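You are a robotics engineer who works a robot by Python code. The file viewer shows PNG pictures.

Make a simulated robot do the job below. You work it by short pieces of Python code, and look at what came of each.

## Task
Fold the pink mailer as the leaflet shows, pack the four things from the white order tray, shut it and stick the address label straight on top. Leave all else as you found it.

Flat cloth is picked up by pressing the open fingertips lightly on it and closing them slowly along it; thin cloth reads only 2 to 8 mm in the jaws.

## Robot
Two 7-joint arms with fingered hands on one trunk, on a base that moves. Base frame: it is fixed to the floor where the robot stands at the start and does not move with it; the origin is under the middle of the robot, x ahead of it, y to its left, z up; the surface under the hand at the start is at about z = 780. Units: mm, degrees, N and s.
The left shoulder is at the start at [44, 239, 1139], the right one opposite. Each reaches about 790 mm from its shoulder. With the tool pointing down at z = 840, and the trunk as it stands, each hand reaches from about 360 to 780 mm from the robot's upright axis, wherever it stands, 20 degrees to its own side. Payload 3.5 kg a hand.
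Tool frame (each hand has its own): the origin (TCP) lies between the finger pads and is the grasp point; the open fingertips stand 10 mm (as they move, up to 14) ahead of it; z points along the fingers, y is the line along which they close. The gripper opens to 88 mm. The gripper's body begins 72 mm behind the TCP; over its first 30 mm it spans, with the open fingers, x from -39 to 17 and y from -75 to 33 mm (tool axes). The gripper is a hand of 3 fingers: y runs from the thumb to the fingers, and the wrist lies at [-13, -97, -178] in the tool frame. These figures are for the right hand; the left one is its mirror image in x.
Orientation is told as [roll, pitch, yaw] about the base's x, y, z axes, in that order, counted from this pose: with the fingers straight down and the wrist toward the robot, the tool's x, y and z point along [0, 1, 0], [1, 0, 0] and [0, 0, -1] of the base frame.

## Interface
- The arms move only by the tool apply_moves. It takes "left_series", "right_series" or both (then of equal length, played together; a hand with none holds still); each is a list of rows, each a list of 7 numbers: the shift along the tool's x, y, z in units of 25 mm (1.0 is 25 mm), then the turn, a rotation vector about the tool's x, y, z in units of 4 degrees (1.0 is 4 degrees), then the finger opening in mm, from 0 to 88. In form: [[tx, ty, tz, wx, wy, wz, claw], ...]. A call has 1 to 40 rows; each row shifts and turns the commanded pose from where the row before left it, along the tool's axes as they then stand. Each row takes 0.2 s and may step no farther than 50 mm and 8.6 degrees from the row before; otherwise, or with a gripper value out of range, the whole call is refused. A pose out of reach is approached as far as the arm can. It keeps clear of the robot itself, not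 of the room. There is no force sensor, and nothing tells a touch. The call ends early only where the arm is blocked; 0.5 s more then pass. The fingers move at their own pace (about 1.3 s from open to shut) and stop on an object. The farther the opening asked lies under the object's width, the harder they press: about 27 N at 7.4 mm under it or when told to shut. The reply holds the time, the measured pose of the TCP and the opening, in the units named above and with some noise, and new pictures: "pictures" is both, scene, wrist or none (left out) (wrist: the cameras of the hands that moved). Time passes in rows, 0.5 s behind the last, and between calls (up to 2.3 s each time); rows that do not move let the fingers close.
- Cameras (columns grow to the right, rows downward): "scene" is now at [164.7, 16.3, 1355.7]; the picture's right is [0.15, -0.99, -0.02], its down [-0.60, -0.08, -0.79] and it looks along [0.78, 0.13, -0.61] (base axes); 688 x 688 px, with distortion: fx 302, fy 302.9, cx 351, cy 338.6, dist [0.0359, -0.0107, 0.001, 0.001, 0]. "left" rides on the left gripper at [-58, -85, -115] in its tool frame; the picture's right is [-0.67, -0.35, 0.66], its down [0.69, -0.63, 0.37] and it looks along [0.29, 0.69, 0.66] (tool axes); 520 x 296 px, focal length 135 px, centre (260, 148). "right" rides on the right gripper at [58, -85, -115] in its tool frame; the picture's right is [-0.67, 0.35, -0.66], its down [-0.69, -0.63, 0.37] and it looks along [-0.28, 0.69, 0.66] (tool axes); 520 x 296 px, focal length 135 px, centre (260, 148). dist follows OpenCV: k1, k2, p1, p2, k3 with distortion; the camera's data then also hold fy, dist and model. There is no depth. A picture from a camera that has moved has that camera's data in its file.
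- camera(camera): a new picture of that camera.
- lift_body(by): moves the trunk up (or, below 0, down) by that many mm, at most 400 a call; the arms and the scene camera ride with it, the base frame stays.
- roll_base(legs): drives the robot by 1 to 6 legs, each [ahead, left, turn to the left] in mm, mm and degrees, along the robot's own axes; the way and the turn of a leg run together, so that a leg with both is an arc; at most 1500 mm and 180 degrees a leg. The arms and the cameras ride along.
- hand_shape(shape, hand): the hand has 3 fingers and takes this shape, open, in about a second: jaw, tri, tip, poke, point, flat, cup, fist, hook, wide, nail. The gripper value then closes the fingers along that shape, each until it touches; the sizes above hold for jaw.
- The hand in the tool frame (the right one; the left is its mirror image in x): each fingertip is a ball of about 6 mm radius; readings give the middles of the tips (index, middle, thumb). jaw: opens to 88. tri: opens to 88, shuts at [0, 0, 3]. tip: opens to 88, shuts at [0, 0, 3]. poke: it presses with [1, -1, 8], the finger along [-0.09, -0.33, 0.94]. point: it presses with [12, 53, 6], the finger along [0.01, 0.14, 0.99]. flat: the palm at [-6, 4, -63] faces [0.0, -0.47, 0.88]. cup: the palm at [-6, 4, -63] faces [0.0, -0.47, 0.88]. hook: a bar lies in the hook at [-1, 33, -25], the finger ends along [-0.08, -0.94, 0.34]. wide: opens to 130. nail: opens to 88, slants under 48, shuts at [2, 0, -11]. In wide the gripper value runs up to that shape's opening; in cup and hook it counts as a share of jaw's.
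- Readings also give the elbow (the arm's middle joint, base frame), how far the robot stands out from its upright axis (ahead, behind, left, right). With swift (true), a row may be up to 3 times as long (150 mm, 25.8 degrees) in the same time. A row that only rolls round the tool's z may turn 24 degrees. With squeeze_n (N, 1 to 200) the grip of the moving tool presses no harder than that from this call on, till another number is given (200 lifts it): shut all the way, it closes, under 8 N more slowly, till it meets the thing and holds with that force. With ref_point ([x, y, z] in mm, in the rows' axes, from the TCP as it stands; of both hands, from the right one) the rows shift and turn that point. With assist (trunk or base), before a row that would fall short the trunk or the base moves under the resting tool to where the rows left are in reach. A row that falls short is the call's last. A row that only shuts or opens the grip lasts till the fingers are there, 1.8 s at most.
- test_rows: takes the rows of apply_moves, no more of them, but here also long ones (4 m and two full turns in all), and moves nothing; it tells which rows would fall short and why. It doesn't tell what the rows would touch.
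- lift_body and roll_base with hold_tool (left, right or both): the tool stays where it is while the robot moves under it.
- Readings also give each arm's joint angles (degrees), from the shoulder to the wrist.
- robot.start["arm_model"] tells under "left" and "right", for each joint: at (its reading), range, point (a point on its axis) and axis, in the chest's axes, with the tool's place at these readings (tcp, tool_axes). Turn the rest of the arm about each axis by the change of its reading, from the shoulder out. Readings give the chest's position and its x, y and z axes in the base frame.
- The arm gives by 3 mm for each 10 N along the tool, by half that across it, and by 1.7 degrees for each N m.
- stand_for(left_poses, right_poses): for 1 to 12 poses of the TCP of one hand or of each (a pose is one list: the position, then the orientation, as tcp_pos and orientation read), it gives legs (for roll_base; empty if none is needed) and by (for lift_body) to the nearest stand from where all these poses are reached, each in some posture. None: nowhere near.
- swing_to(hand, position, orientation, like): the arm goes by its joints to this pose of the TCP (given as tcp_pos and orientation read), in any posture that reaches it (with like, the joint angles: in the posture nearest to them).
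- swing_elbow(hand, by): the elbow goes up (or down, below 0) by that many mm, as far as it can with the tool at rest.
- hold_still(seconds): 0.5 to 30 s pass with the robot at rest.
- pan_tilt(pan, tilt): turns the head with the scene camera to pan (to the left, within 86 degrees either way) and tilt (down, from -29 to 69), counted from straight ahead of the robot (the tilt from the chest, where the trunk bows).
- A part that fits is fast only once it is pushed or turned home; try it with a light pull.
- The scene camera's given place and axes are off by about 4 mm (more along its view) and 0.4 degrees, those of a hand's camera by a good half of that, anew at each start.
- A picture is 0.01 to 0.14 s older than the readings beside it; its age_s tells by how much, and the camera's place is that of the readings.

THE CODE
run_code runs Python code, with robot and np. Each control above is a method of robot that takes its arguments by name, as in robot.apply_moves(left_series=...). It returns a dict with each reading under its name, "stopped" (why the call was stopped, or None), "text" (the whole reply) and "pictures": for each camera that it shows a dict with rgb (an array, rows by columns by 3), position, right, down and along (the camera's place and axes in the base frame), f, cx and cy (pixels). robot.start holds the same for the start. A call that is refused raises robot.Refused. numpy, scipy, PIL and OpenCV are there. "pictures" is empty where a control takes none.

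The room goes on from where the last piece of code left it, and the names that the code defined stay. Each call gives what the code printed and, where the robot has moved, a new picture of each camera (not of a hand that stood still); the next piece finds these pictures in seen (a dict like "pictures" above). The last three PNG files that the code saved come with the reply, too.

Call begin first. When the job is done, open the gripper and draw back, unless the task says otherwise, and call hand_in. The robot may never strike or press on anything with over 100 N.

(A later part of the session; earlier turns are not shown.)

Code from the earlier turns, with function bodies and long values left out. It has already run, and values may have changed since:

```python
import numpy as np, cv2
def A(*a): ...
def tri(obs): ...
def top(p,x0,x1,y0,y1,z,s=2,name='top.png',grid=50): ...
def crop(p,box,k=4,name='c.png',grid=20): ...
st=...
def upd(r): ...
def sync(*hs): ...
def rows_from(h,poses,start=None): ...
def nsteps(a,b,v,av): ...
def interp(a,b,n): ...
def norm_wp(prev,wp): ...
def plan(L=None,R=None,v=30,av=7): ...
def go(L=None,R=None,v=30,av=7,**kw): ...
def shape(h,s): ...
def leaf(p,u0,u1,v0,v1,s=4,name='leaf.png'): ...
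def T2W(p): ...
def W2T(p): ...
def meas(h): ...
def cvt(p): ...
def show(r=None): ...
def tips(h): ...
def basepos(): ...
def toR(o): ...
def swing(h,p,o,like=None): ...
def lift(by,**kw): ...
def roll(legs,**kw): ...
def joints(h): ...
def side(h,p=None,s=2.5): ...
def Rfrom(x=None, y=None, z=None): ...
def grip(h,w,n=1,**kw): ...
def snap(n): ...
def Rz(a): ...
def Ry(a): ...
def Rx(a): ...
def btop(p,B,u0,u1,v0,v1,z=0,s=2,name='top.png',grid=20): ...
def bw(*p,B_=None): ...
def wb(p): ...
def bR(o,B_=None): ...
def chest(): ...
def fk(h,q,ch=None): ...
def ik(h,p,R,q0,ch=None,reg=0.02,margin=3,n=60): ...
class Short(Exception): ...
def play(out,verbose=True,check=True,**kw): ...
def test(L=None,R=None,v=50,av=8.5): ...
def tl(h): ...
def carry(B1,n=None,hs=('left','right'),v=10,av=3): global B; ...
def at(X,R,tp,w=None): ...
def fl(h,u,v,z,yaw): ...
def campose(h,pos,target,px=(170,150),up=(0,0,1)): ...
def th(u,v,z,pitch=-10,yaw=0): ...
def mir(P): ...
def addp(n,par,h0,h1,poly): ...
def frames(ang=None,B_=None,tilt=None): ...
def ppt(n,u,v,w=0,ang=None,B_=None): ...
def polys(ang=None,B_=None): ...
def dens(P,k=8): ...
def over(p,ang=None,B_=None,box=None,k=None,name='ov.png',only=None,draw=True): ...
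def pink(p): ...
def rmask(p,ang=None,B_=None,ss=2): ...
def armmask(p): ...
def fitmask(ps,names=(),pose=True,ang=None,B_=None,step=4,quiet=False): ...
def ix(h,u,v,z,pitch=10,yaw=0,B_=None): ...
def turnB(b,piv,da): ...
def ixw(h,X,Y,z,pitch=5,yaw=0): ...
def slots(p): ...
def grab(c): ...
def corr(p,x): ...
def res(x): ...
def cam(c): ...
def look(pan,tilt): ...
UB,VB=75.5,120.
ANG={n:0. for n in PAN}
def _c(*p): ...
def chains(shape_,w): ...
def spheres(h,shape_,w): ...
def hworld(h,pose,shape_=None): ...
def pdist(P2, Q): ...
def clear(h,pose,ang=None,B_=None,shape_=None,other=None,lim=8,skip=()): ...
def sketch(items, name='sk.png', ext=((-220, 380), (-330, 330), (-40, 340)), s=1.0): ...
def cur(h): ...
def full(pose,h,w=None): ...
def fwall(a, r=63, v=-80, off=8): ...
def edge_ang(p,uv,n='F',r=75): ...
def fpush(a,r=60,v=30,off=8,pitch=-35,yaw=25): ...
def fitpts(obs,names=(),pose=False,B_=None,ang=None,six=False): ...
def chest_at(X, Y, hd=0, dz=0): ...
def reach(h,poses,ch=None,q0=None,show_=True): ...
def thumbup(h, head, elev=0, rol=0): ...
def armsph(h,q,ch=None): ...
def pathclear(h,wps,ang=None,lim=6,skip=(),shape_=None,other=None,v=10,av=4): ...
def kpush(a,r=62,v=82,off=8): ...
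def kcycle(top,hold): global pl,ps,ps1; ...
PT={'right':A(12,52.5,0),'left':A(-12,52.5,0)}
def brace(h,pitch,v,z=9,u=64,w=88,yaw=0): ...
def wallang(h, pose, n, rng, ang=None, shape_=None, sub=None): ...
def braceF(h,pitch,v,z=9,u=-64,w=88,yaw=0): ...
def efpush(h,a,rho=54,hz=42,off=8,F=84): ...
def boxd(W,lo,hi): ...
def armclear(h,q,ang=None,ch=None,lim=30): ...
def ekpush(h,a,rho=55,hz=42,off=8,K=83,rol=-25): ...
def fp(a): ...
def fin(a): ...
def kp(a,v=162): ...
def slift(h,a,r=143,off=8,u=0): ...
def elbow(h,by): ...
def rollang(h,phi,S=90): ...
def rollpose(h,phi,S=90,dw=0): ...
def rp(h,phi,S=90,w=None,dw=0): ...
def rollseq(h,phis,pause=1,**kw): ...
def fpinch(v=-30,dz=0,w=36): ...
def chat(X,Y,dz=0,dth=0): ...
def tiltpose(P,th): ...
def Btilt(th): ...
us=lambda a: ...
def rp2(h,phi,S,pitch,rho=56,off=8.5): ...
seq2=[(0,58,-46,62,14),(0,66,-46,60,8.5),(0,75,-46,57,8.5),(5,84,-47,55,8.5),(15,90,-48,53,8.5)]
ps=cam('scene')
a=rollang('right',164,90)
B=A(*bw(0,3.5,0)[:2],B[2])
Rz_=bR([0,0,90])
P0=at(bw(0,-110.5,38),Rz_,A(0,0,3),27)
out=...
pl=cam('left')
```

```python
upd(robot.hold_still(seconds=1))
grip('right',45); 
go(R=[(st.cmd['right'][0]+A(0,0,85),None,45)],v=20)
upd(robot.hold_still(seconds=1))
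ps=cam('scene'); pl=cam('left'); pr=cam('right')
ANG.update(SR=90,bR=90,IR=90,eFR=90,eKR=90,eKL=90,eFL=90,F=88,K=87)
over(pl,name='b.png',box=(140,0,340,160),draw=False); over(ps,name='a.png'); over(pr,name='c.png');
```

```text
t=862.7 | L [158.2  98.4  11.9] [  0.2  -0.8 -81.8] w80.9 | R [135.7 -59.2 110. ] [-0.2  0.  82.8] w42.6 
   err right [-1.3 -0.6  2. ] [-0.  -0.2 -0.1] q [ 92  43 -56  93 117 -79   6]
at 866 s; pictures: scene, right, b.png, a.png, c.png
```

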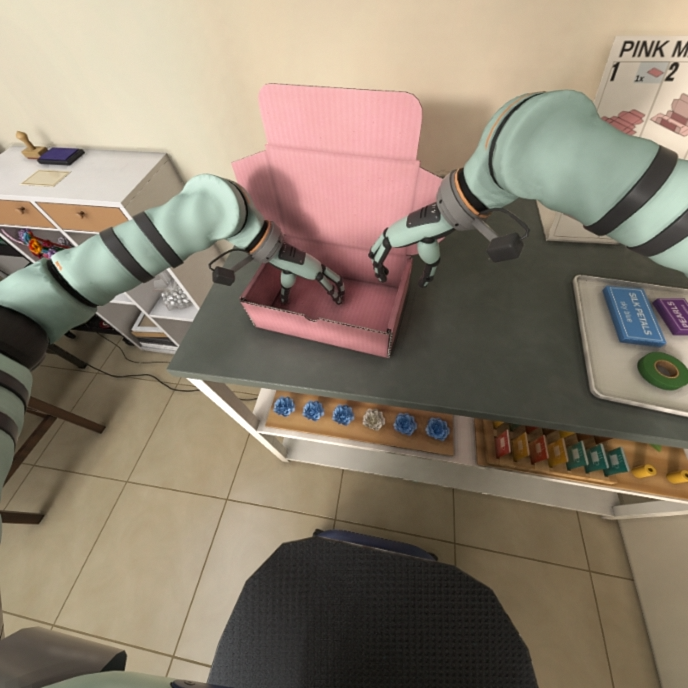

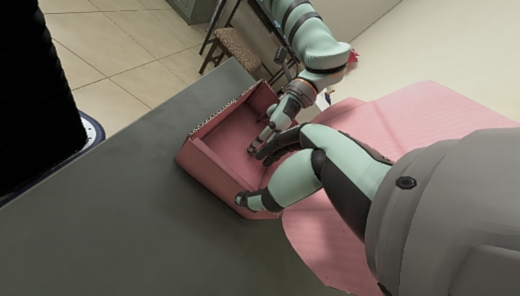

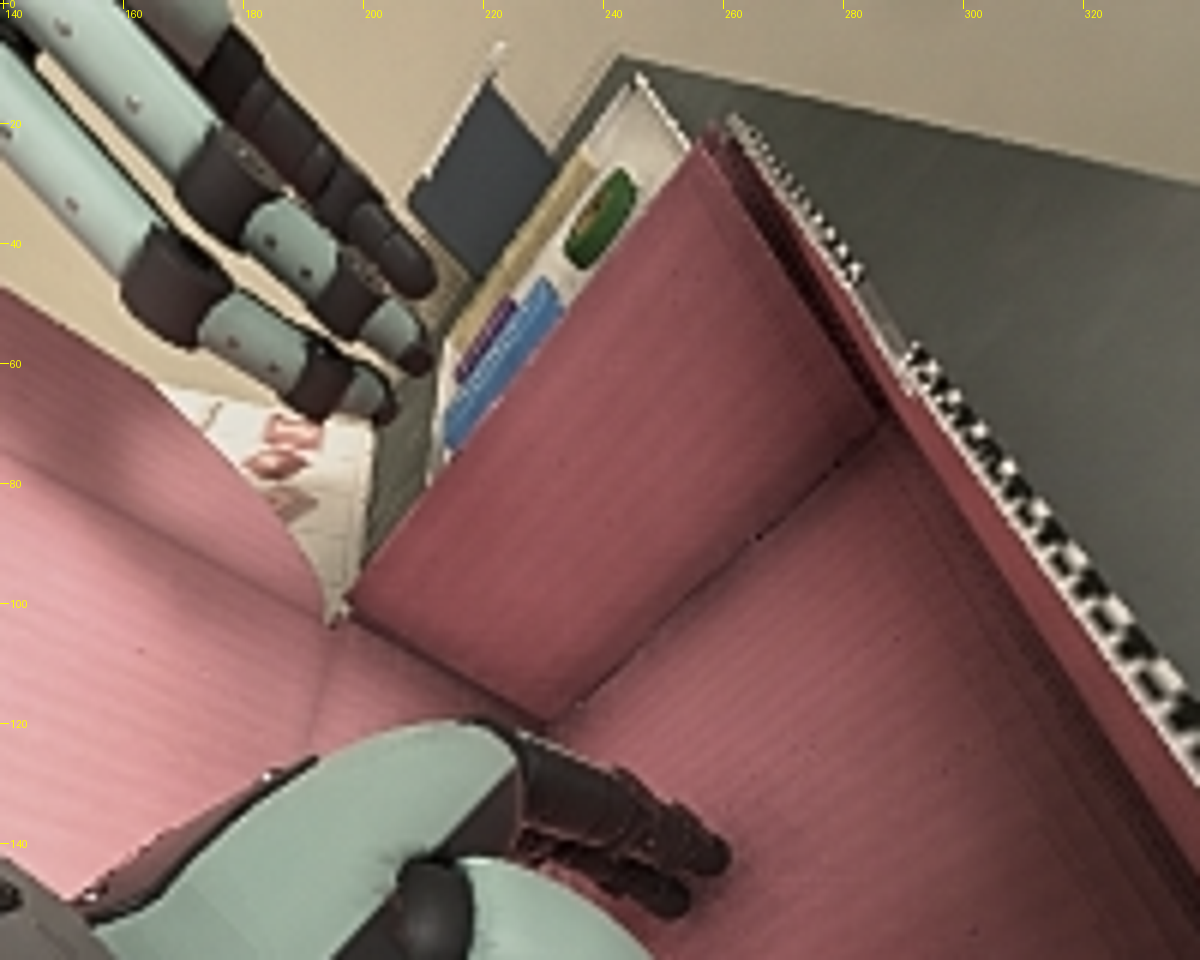

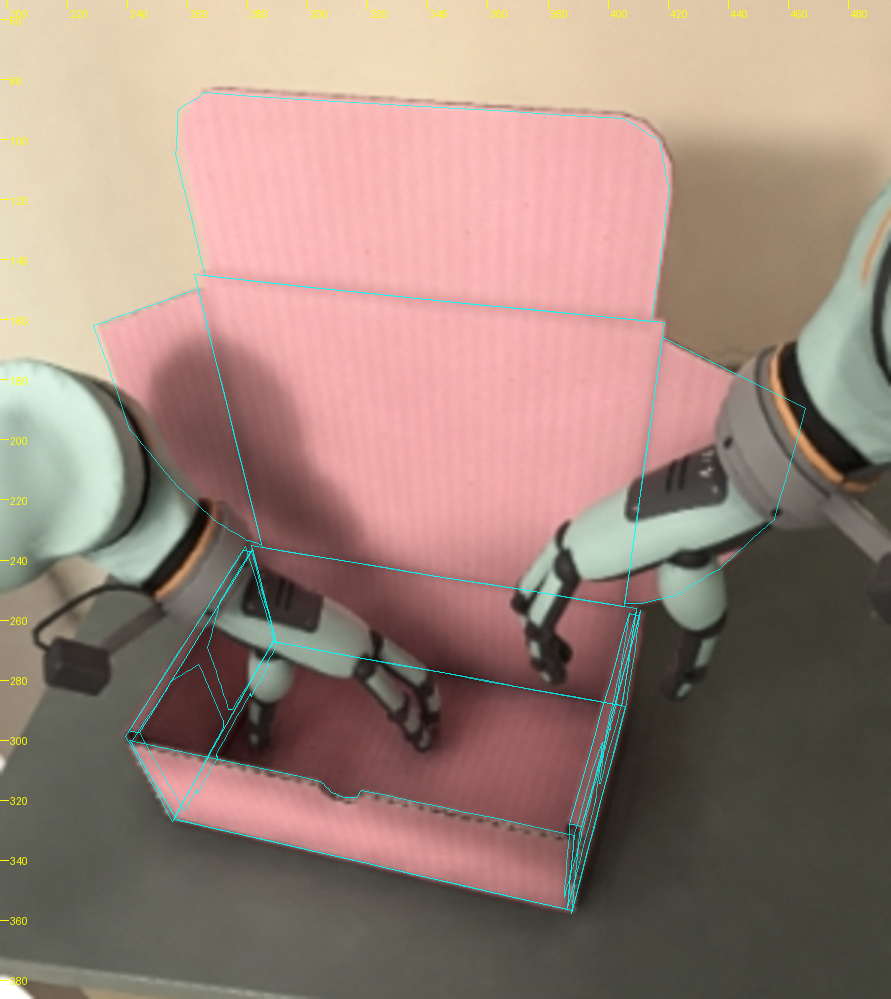

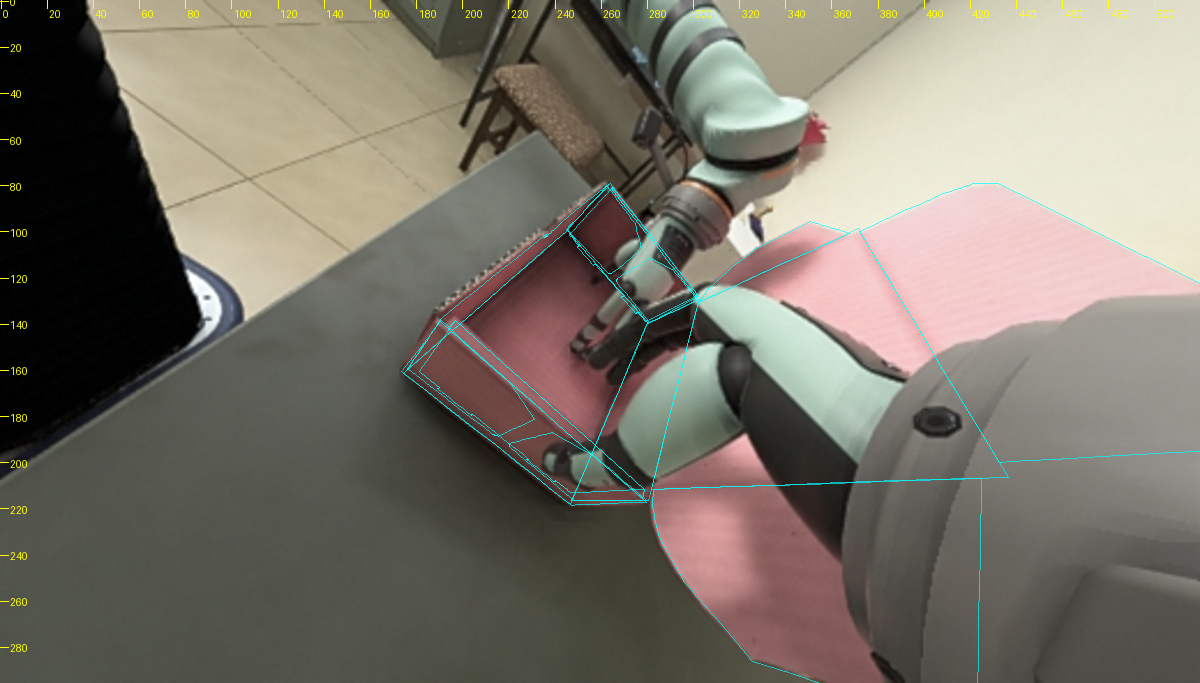

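```python
print(PT)
obs=[(ps,(255.5,326),'base',(-UB,VB)),(ps,(388,356.5),'base',(-UB,-VB)),(ps,(264,144.5),'lid',(298,110.5)),(ps,(419,159.5),'lid',(298,-110.5)),(ps,(232,161.5),'dL',(269,176)),(ps,(240,301),'F',(-150.5,117.5)),(ps,(388.5,333),'F',(-150.5,-117.5)),
     (pr,(174,161),'base',(-UB,-VB-2)),(pr,(247,218),'base',(UB,-VB-2))]
a2,B2=fitpts(obs,('K','F'),pose=True)
B=B2; ANG.update(K=a2['K'],F=a2['F'])
def dpush(h,a,d=45,hh=58,lid=0,head=49,off=8.5,elev=0):
    s=1 if h=='left' else -1; n='dL' if s==1 else 'dR'
    X=ppt(n,150.5+hh,s*(110.5+d),-off,{n:a,'lid':lid})
    return at(X,thumbup(h,-s*head,elev),A(-s*12,52.5,0),0)
hL2=(bw(0,-25,6),bR([0,0,-75]),88)
for a in (-10,0,30,60,90,120):
    P=dpush('right',a); print(a,wb(P[0]),clear('right',P,{'dR':max(a,0)},shape_='point',other=(hL2,'jaw')),clear('left',hL2,{'dR':a},skip=('base',),lim=15))
o=reach('right',[dpush('right',a) for a in (0,60,120)]); print([armclear('right',q) for q,e in o])
sketch([({'dR':a},{'left':(hL2,'jaw'),'right':(dpush('right',a),'point')}) for a in (0,120)],'sk.png',s=.6)
```

```text
{'right': array([12. , 52.5,  0. ]), 'left': array([-12. ,  52.5,   0. ])}
fit B [151.7  58.   -7.2] {'K': 86.0, 'F': 86.3} res [-0.3 -0.1 -0.3  0.3 -0.2 -1.   0.5  0.1 -1.7 -0.9 -0.  -0.2 -0.5  0.  -0.5  0.9 -0.9  1.1]
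-10 [  48.5 -153.3  121.5] {'dR': ('t3', 4)} {'table': ('m3', -3)}
0 [  40.8 -155.5  122.1] {'dR': ('i2', -2)} {'table': ('m3', -3)}
30 [  17.2 -153.7  123.7] {'dR': ('i3', 0)} {'table': ('m3', -3)}
60 [  -2.3 -140.4  125.1] {'dR': ('i3', 1)} {'table': ('m3', -3)}
90 [ -12.6 -119.   125.8] {'dR': ('i3', 0)} {'table': ('m3', -3)}
120 [-10.8 -95.4 125.7] {'dR': ('i3', 0)} {'table': ('m3', -3)}
   r [ 39  32 -22 111  53 -28  93] e0 elbow [-153. -439.   11.] wrist [  92. -226.  109.]
   r [ 34  26 -21 120  46 -36  98] e0 elbow [-180. -415.  -15.] wrist [  52. -206.  112.]
   r [ 36  17 -23 118  39 -40  99] e0 elbow [-176. -367.  -27.] wrist [  49. -160.  113.]
[{'table': 28, 'tray': 25}, {}, {}]
at 866 s; pictures: sk.png
```

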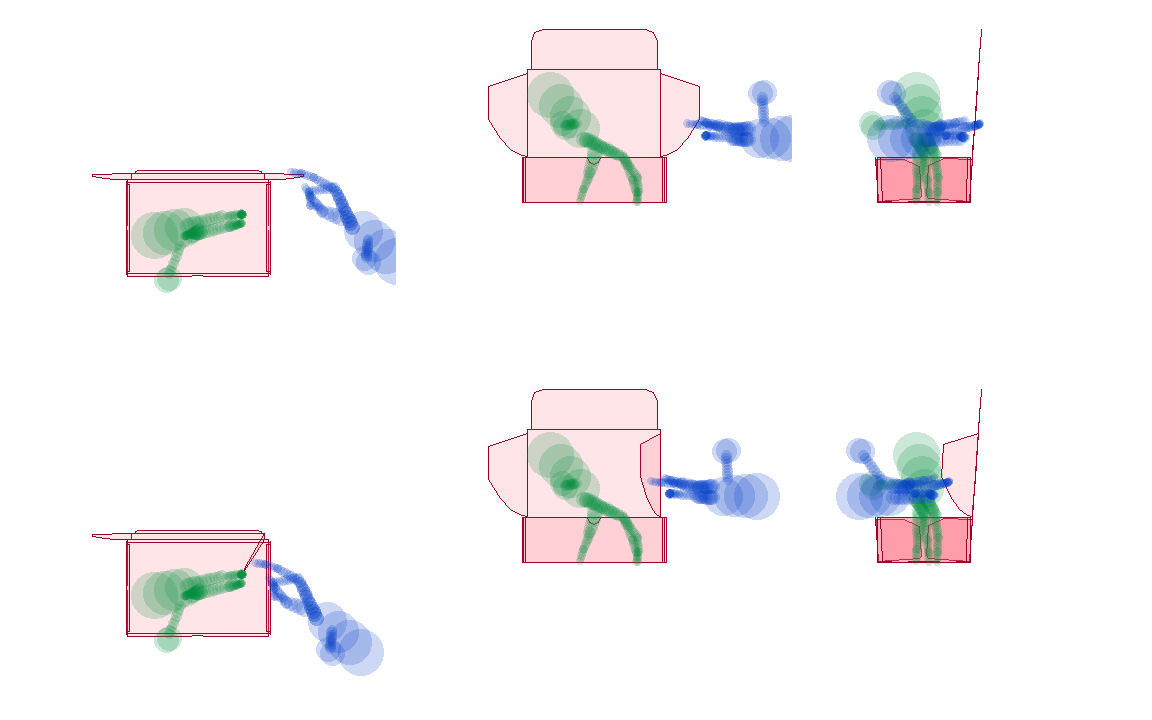

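```python
R1=(bw(-10,-250,150),bR([0,-10,70]),45)
print(pathclear('right',[R1],lim=15))
go(R=[R1],verbose=False)
go(L=[(st.cmd['left'][0]+A(0,0,20),None,88),(hL2[0]+A(0,0,20),hL2[1],88)],v=15,verbose=False)
go(L=[hL2],v=5,verbose=False)
shape('right','point'); st.w['right']=0
dp=lambda a,**k: dpush('right',a,**{**dict(head=np.interp(a,[0,60],[58,49]),elev=-15),**k})
Pp=dp(0,d=46,off=16); Pq=(Pp[0]+bw(0,-55,0)-bw(0,0,0),Pp[1],0)
print(pathclear('right',[Pq,Pp],lim=15))
o=reach('right',[Pq,Pp,dp(60),dp(120)]); print([armclear('right',q) for q,e in o])
go(R=[Pq],v=20,av=6)
print(armclear('right',joints('right')), tl('left'))
```

```text
{}
{'dR': ('30/31', ('t3', 1))}
   r [ 66  72 -55 110 102 -11  74] e0 elbow [-116. -551.  203.] wrist [ 113. -302.  156.]
   r [ 68  63 -54 109  69 -17 108] e0 elbow [ -86. -519.  178.] wrist [ 120. -248.  156.]
   r [ 53  49 -37 125  42 -48 138] e0 elbow [-108. -491.   91.] wrist [  51. -206.  159.]
   r [ 56  40 -40 122  38 -55 141] e0 elbow [ -88. -448.   73.] wrist [  49. -160.  160.]
[{}, {}, {}, {}]
t=881.4 | L [150.6  34.9  10.5] [  0.2  -0.8 -82.1] w85.6 | R [ 171.5 -168.   131.2] [78.7  9.7  1. ] w0.0 
   err right [ 0.1 -0.5  0.3] [ 0.1 -0.1  0.1] q [ 65  73 -54 111 103 -12  73]
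{} l z10.5 tips [[-4.8, 50.0, 2.1], [9.1, 50.7, 3.2], [-0.1, -49.9, 0.9]] tz [9.1 8.  8.9]
at 881 s; pictures: scene, right, left
```

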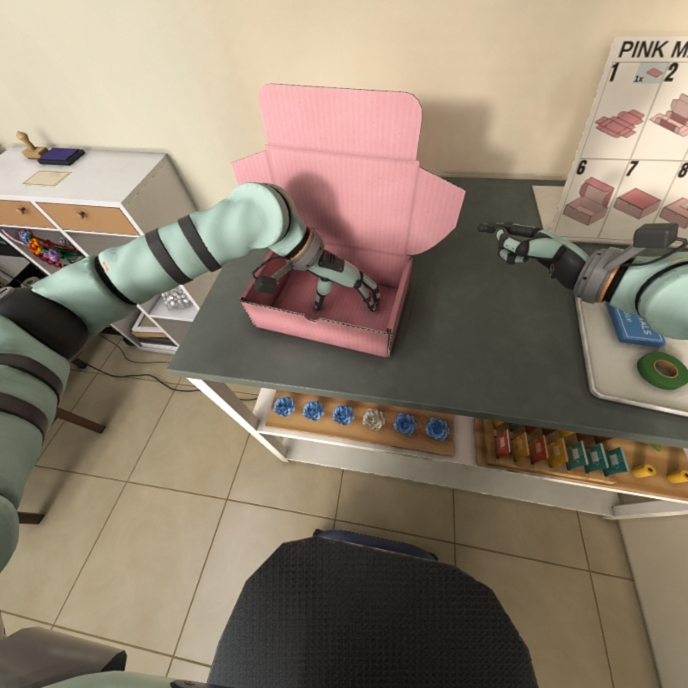

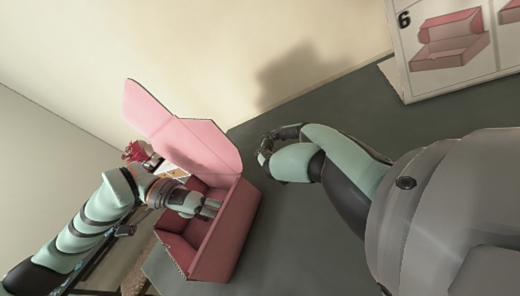

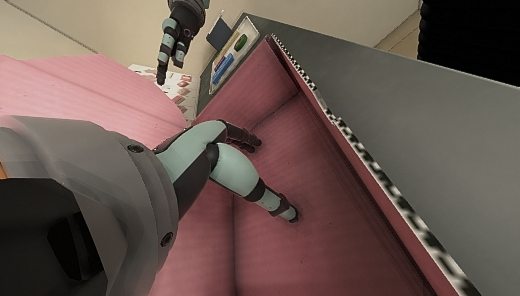

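```python
Pp=dp(0,d=49,off=14)
print(clear('right',Pp), tl('right'))
go(R=[Pp],v=12,verbose=False)
go(R=[dp(a,d=np.interp(a,[0,40],[49,45])) for a in (0,10,20,30,40)],v=6)
ps=cam('scene'); pr=cam('right')
over(ps,{'dR':40},name='a.png'); over(pr,{'dR':40},name='b.png');
```

```text
{'dR': ('t3', 5)} r z131.2 tips [[12.0, 52.5, 0.4], [-7.7, -6.0, -48.3], [14.5, 25.9, -22.6]] tz [133.9 134.1 145.2]
t=885.1 | L [150.7  34.8  10.6] [  0.2  -0.8 -82.1] w86.0 | R [142.4 -97.6 132.3] [78.7  9.6 -5.6] w80.4 
   err right [ 1.5 -1.1 -1.3] [ 0.1 -0.2 -0.4] q [ 53  54 -37 122  48 -40 130]
at 885 s; pictures: scene, right, a.png, b.png
```

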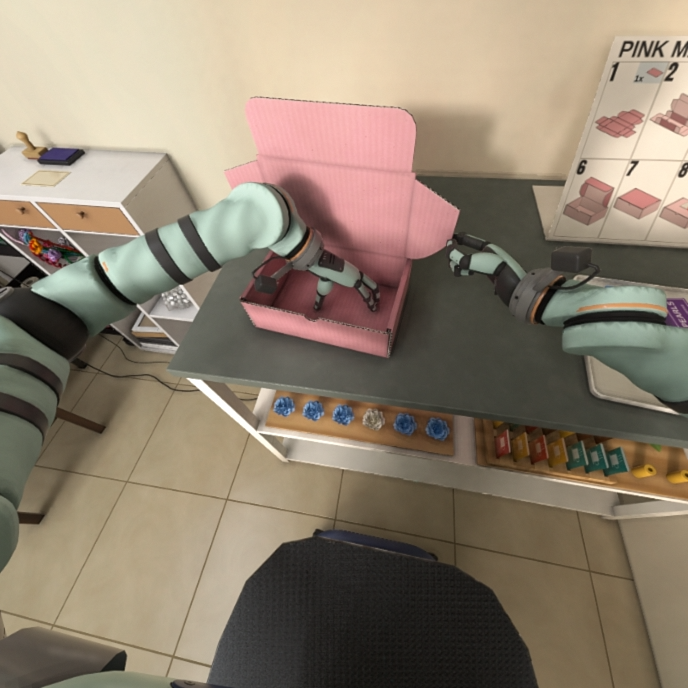

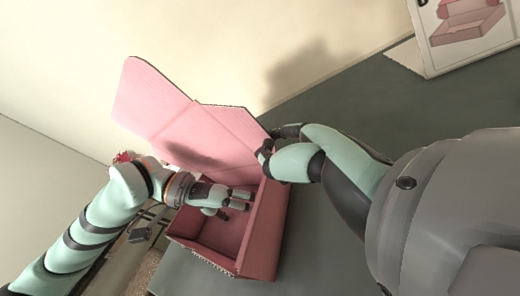

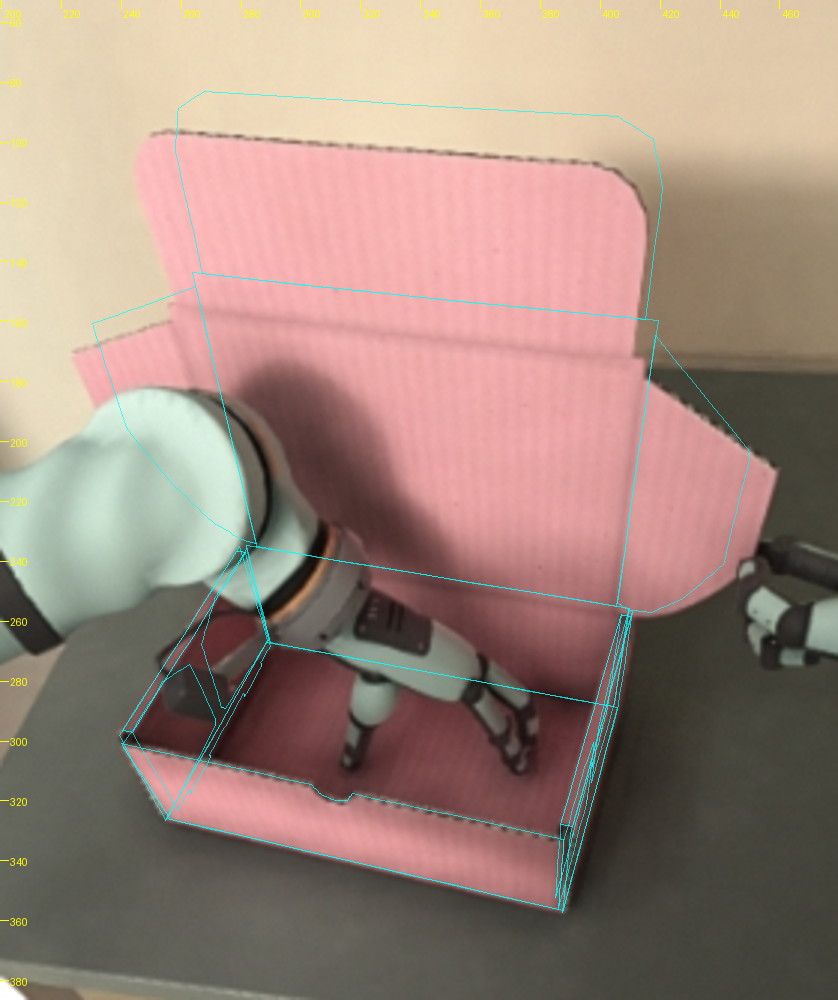

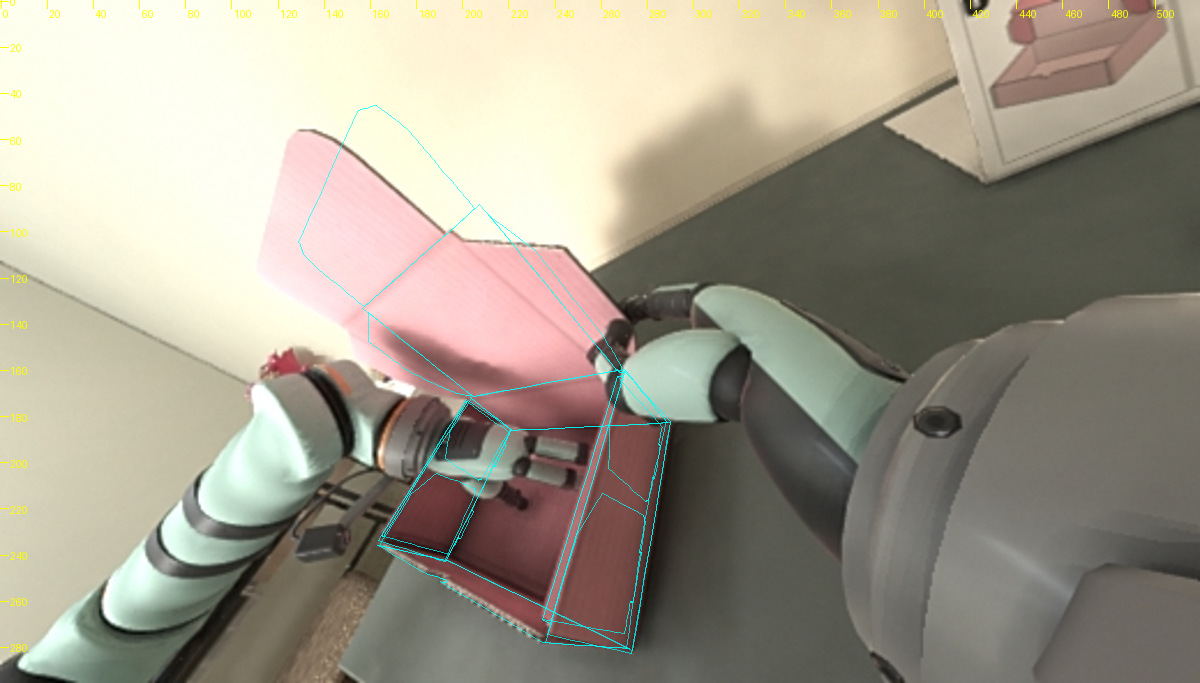

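```python
obs=[(ps,(257,154),'lid',(298,110.5)),(ps,(414.5,172),'lid',(298,-110.5)),(ps,(224,170),'dL',(269,176)),(ps,(459,209.5),'dR',(269,-176)),(pr,(245,106.5),'dR',(269,-176)),(pr,(197,99),'lid',(298,-110.5)),(ps,(408,257),'K',(150.5,-110.5))]
a2,_=fitpts(obs,('K','lid','dR'),ang={'dR':20,'lid':8})
print(clear('right',cur('right'),a2), clear('left',cur('left'),a2,lim=40))
R_,t_=frames(a2)['dR']; print((tips('right')-t_)@R_)
```

```text
fit B [151.7  58.   -7.2] {'K': 85.6, 'lid': 11.1, 'dR': 17.0} res [-1.5 -0.2  0.8 -0.4 -0.6 -1.5  0.6 -1.  -0.5  0.6 -0.8  0.4 -2.4 -2.3]
{'dR': ('i3', -7)} {'base': ('m3', -5), 'F': ('cam', 30), 'eKR': ('m2', 37), 'SR': ('m2', 40), 'IR': ('m2', 32), 'table': ('m3', -3)}
[[ 209.1 -153.9   -3.2]
 [ 217.2 -220.3   37.3]
 [ 224.5 -181.    13.3]]
at 885 s; pictures: none, as the robot has not moved
```

```python
lidf=lambda a: np.interp(a,[20,45,85,120],[10,10,2,-4])
go(R=[dp(a,d=46,lid=lidf(a),head=np.interp(a,[20,60],[52,49])) for a in (28,36,45,55,65,75,85)],v=6)
ps=cam('scene'); pr=cam('right')
a={'dR':85,'lid':2}
over(ps,a,name='a.png'); over(pr,a,name='b.png');
```

```text
t=888.2 | L [149.8  33.9  11.2] [  0.3  -0.8 -82. ] w85.3 | R [120.8 -67.4 134.6] [78.5  9.8 -9.3] w0.0 
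   err right [ 0.7 -4.1  0.9] [-0.1  0.  -1. ] q [ 51  44 -36 127  40 -55 140]
at 888 s; pictures: scene, right, a.png, b.png
```

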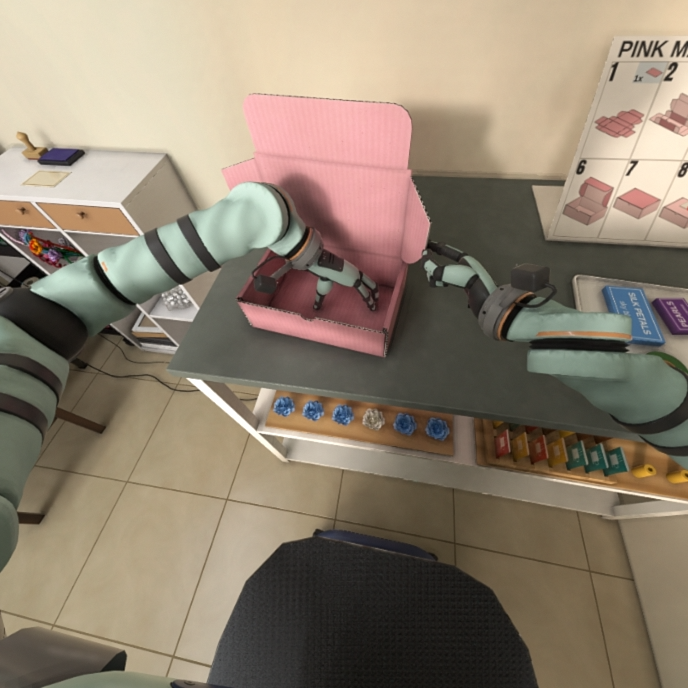

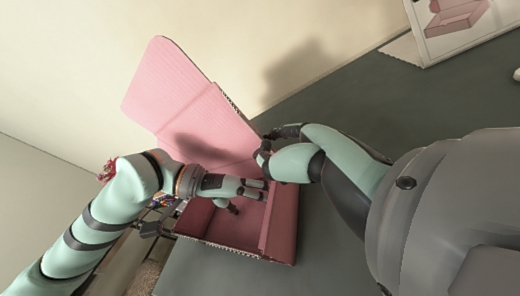

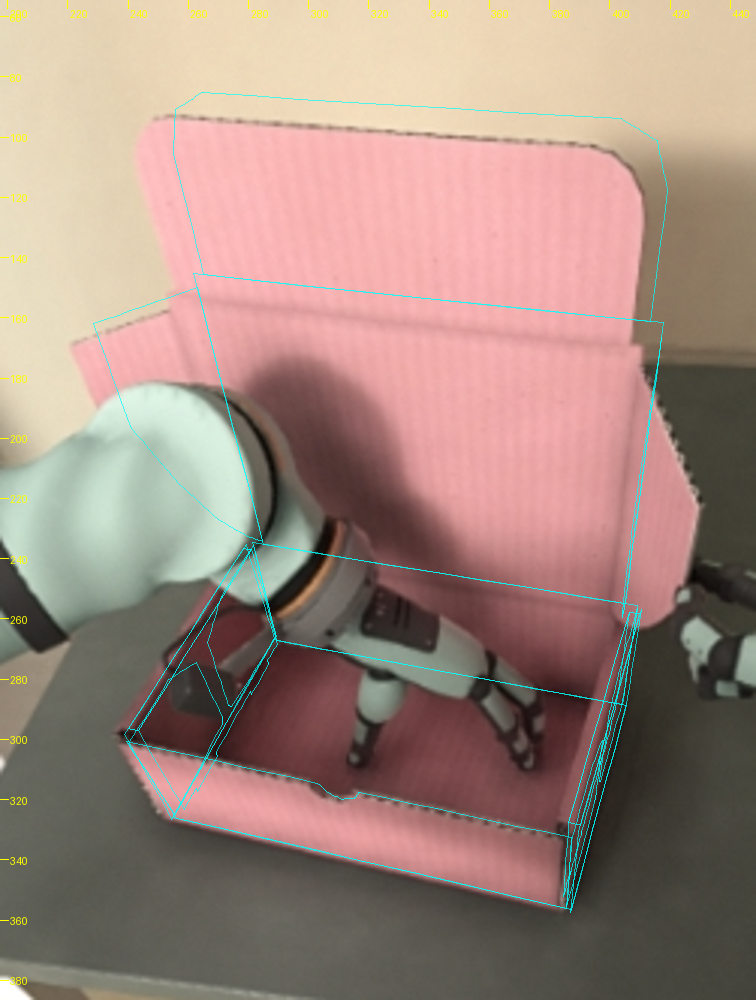

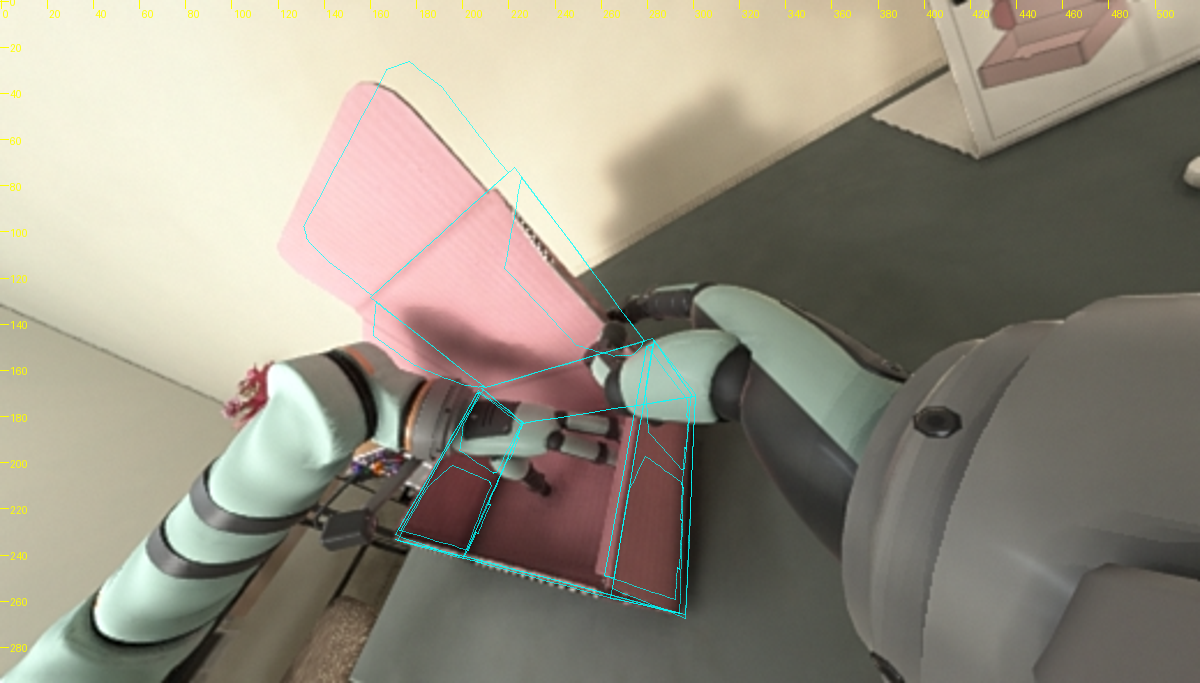

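```python
print(tl('right'), wb(tips('right')))
obs=[(ps,(254,152),'lid',(298,110.5)),(ps,(410.5,169),'lid',(298,-110.5)),(ps,(221,168.5),'dL',(269,176)),(ps,(430,221),'dR',(269,-176)),(ps,(253,326),'base',(-UB,VB)),(ps,(385,356.5),'base',(-UB,-VB)),(pr,(238,113),'dR',(269,-176))]
a2,B2=fitpts(obs,('lid','dR'),ang={'dR':55,'lid':8},pose=True)
print(clear('right',cur('right'),a2,B2))
R_,t_=frames(a2,B2)['dR']; print((tips('right')-t_)@R_)
over(ps,a2,B2,box=(370,190,490,300),name='a.png'); over(pr,a2,B2,box=(220,90,330,200),name='b.png'); pl=cam('left'); over(pl,a2,B2,name='c.png')
```

```text
r z134.6 tips [[10.1, 56.8, -2.5], [-7.7, -6.0, -48.3], [15.0, 24.4, -20.9]] tz [135.2 137.7 149. ] [[  42.9 -130.8  135.2]
 [ -22.1 -177.   137.7]
 [  11.8 -146.8  149. ]]
fit B [150.8  62.3  -6.8] {'lid': 8.4, 'dR': 57.0} res [-1.  -0.1  1.2 -0.4 -0.2 -1.1 -0.4  0.9 -0.5  0.4 -0.  -0.2  0.3 -0.4]
{'dR': ('i3', -6)}
[[ 211.5 -151.5   -2.8]
 [ 219.  -230.9   -5.8]
 [ 227.7 -185.3    0.4]]
at 888 s; pictures: a.png, b.png, c.png
```

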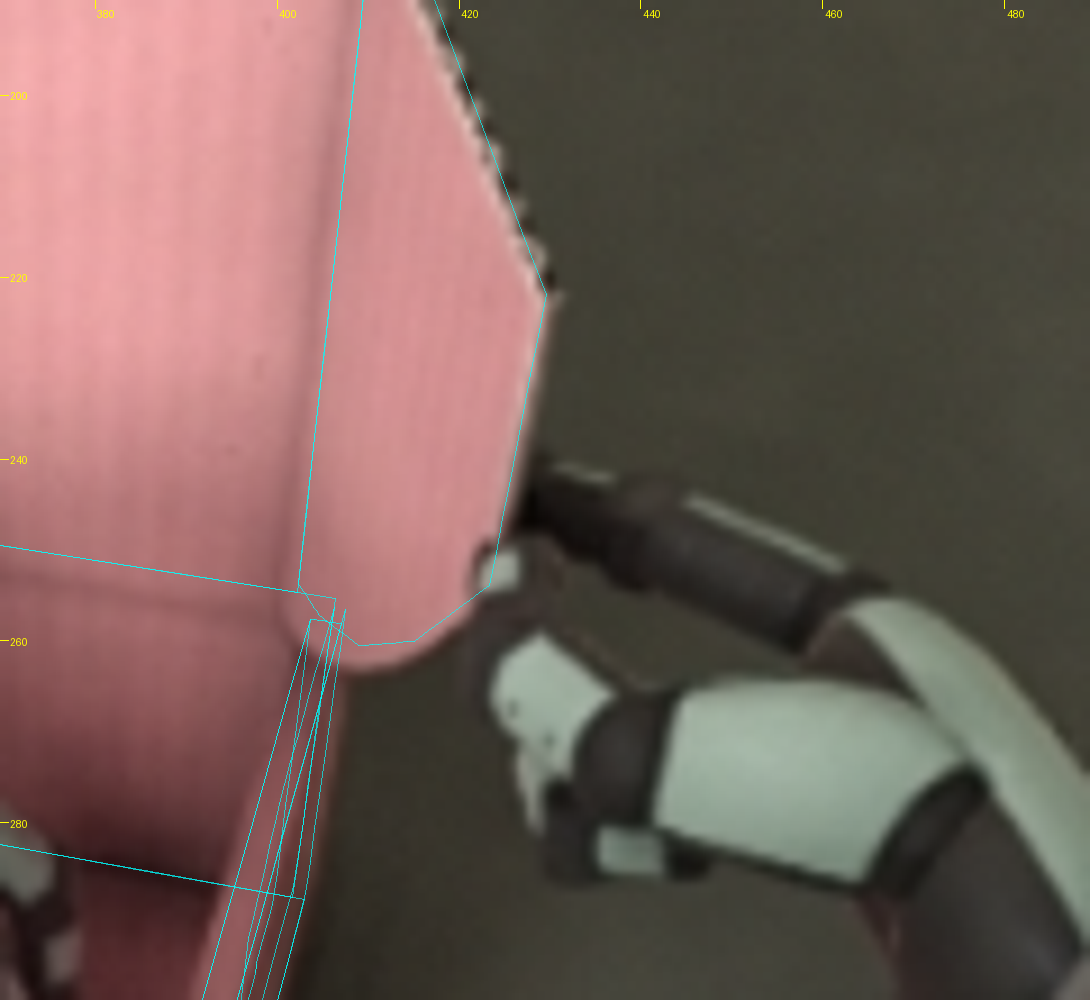

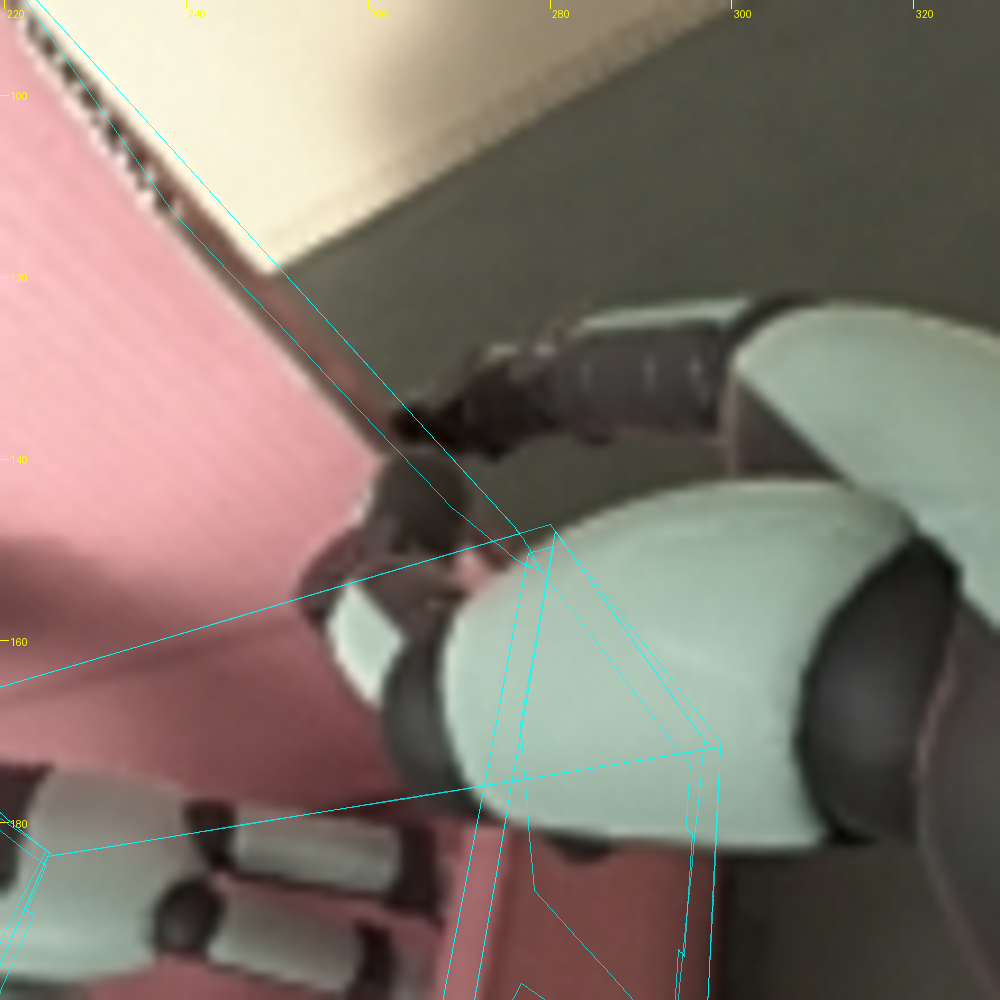

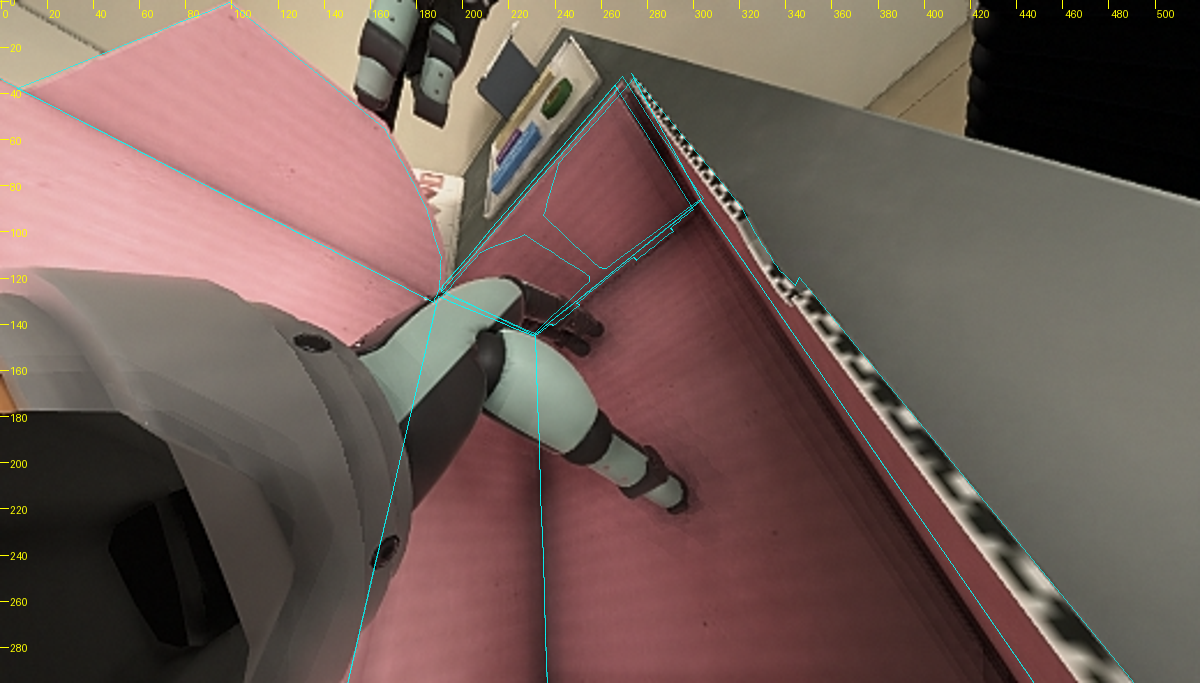

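```python
B=B2.copy()
go(L=[st.cmd['left'][0]+A(0,0,-2)],verbose=False)
kw=dict(head=52,off=2)
wps=[dp(60,d=47,hh=63,lid=8,**kw),dp(62,d=52,hh=68,lid=8,**kw),dp(70,d=54,hh=70,lid=7,**kw),dp(80,d=54,hh=70,lid=5,**kw),dp(90,d=54,hh=70,lid=3,**kw),dp(98,d=54,hh=70,lid=1,**kw)]
print([wb(w[0]) for w in [cur('right')]+wps])
go(R=wps,v=6)
ps=cam('scene'); pr=cam('right'); pl=cam('left')
print(tl('right'), wb(tips('right')))
a={'dR':95,'lid':2}
over(ps,a,name='a.png'); over(pr,a,name='b.png'); over(pl,a,name='c.png');
```

```text
[array([ -15.5, -128.4,  133.7]), array([ -16.8, -140. ,  134.2]), array([ -22.4, -140.9,  138.9]), array([ -26.5, -135.1,  141.4]), array([ -26.9, -126.1,  143.2]), array([ -25.6, -116.8,  145.1]), array([ -22.8, -109.2,  146.9])]
t=891.8 | L [149.   33.2  10.7] [  0.3  -1.1 -82.6] w78.9 | R [113.9 -45.3 147.5] [78.6  9.5 -4.8] w80.7 
   err right [-1.2 -1.8  0.6] [ 0.  -0.3 -0. ] q [ 56  44 -38 126  44 -53 138]
r z147.5 tips [[10.1, 48.7, 0.7], [-7.7, -6.0, -48.3], [15.4, 26.8, -21.7]] tz [149.1 150.5 162.2] [[  25.7 -106.8  149.1]
 [ -27.7 -160.2  150.5]
 [   6.4 -128.4  162.2]]
at 894 s; pictures: scene, right, left, a.png, b.png, c.png
```

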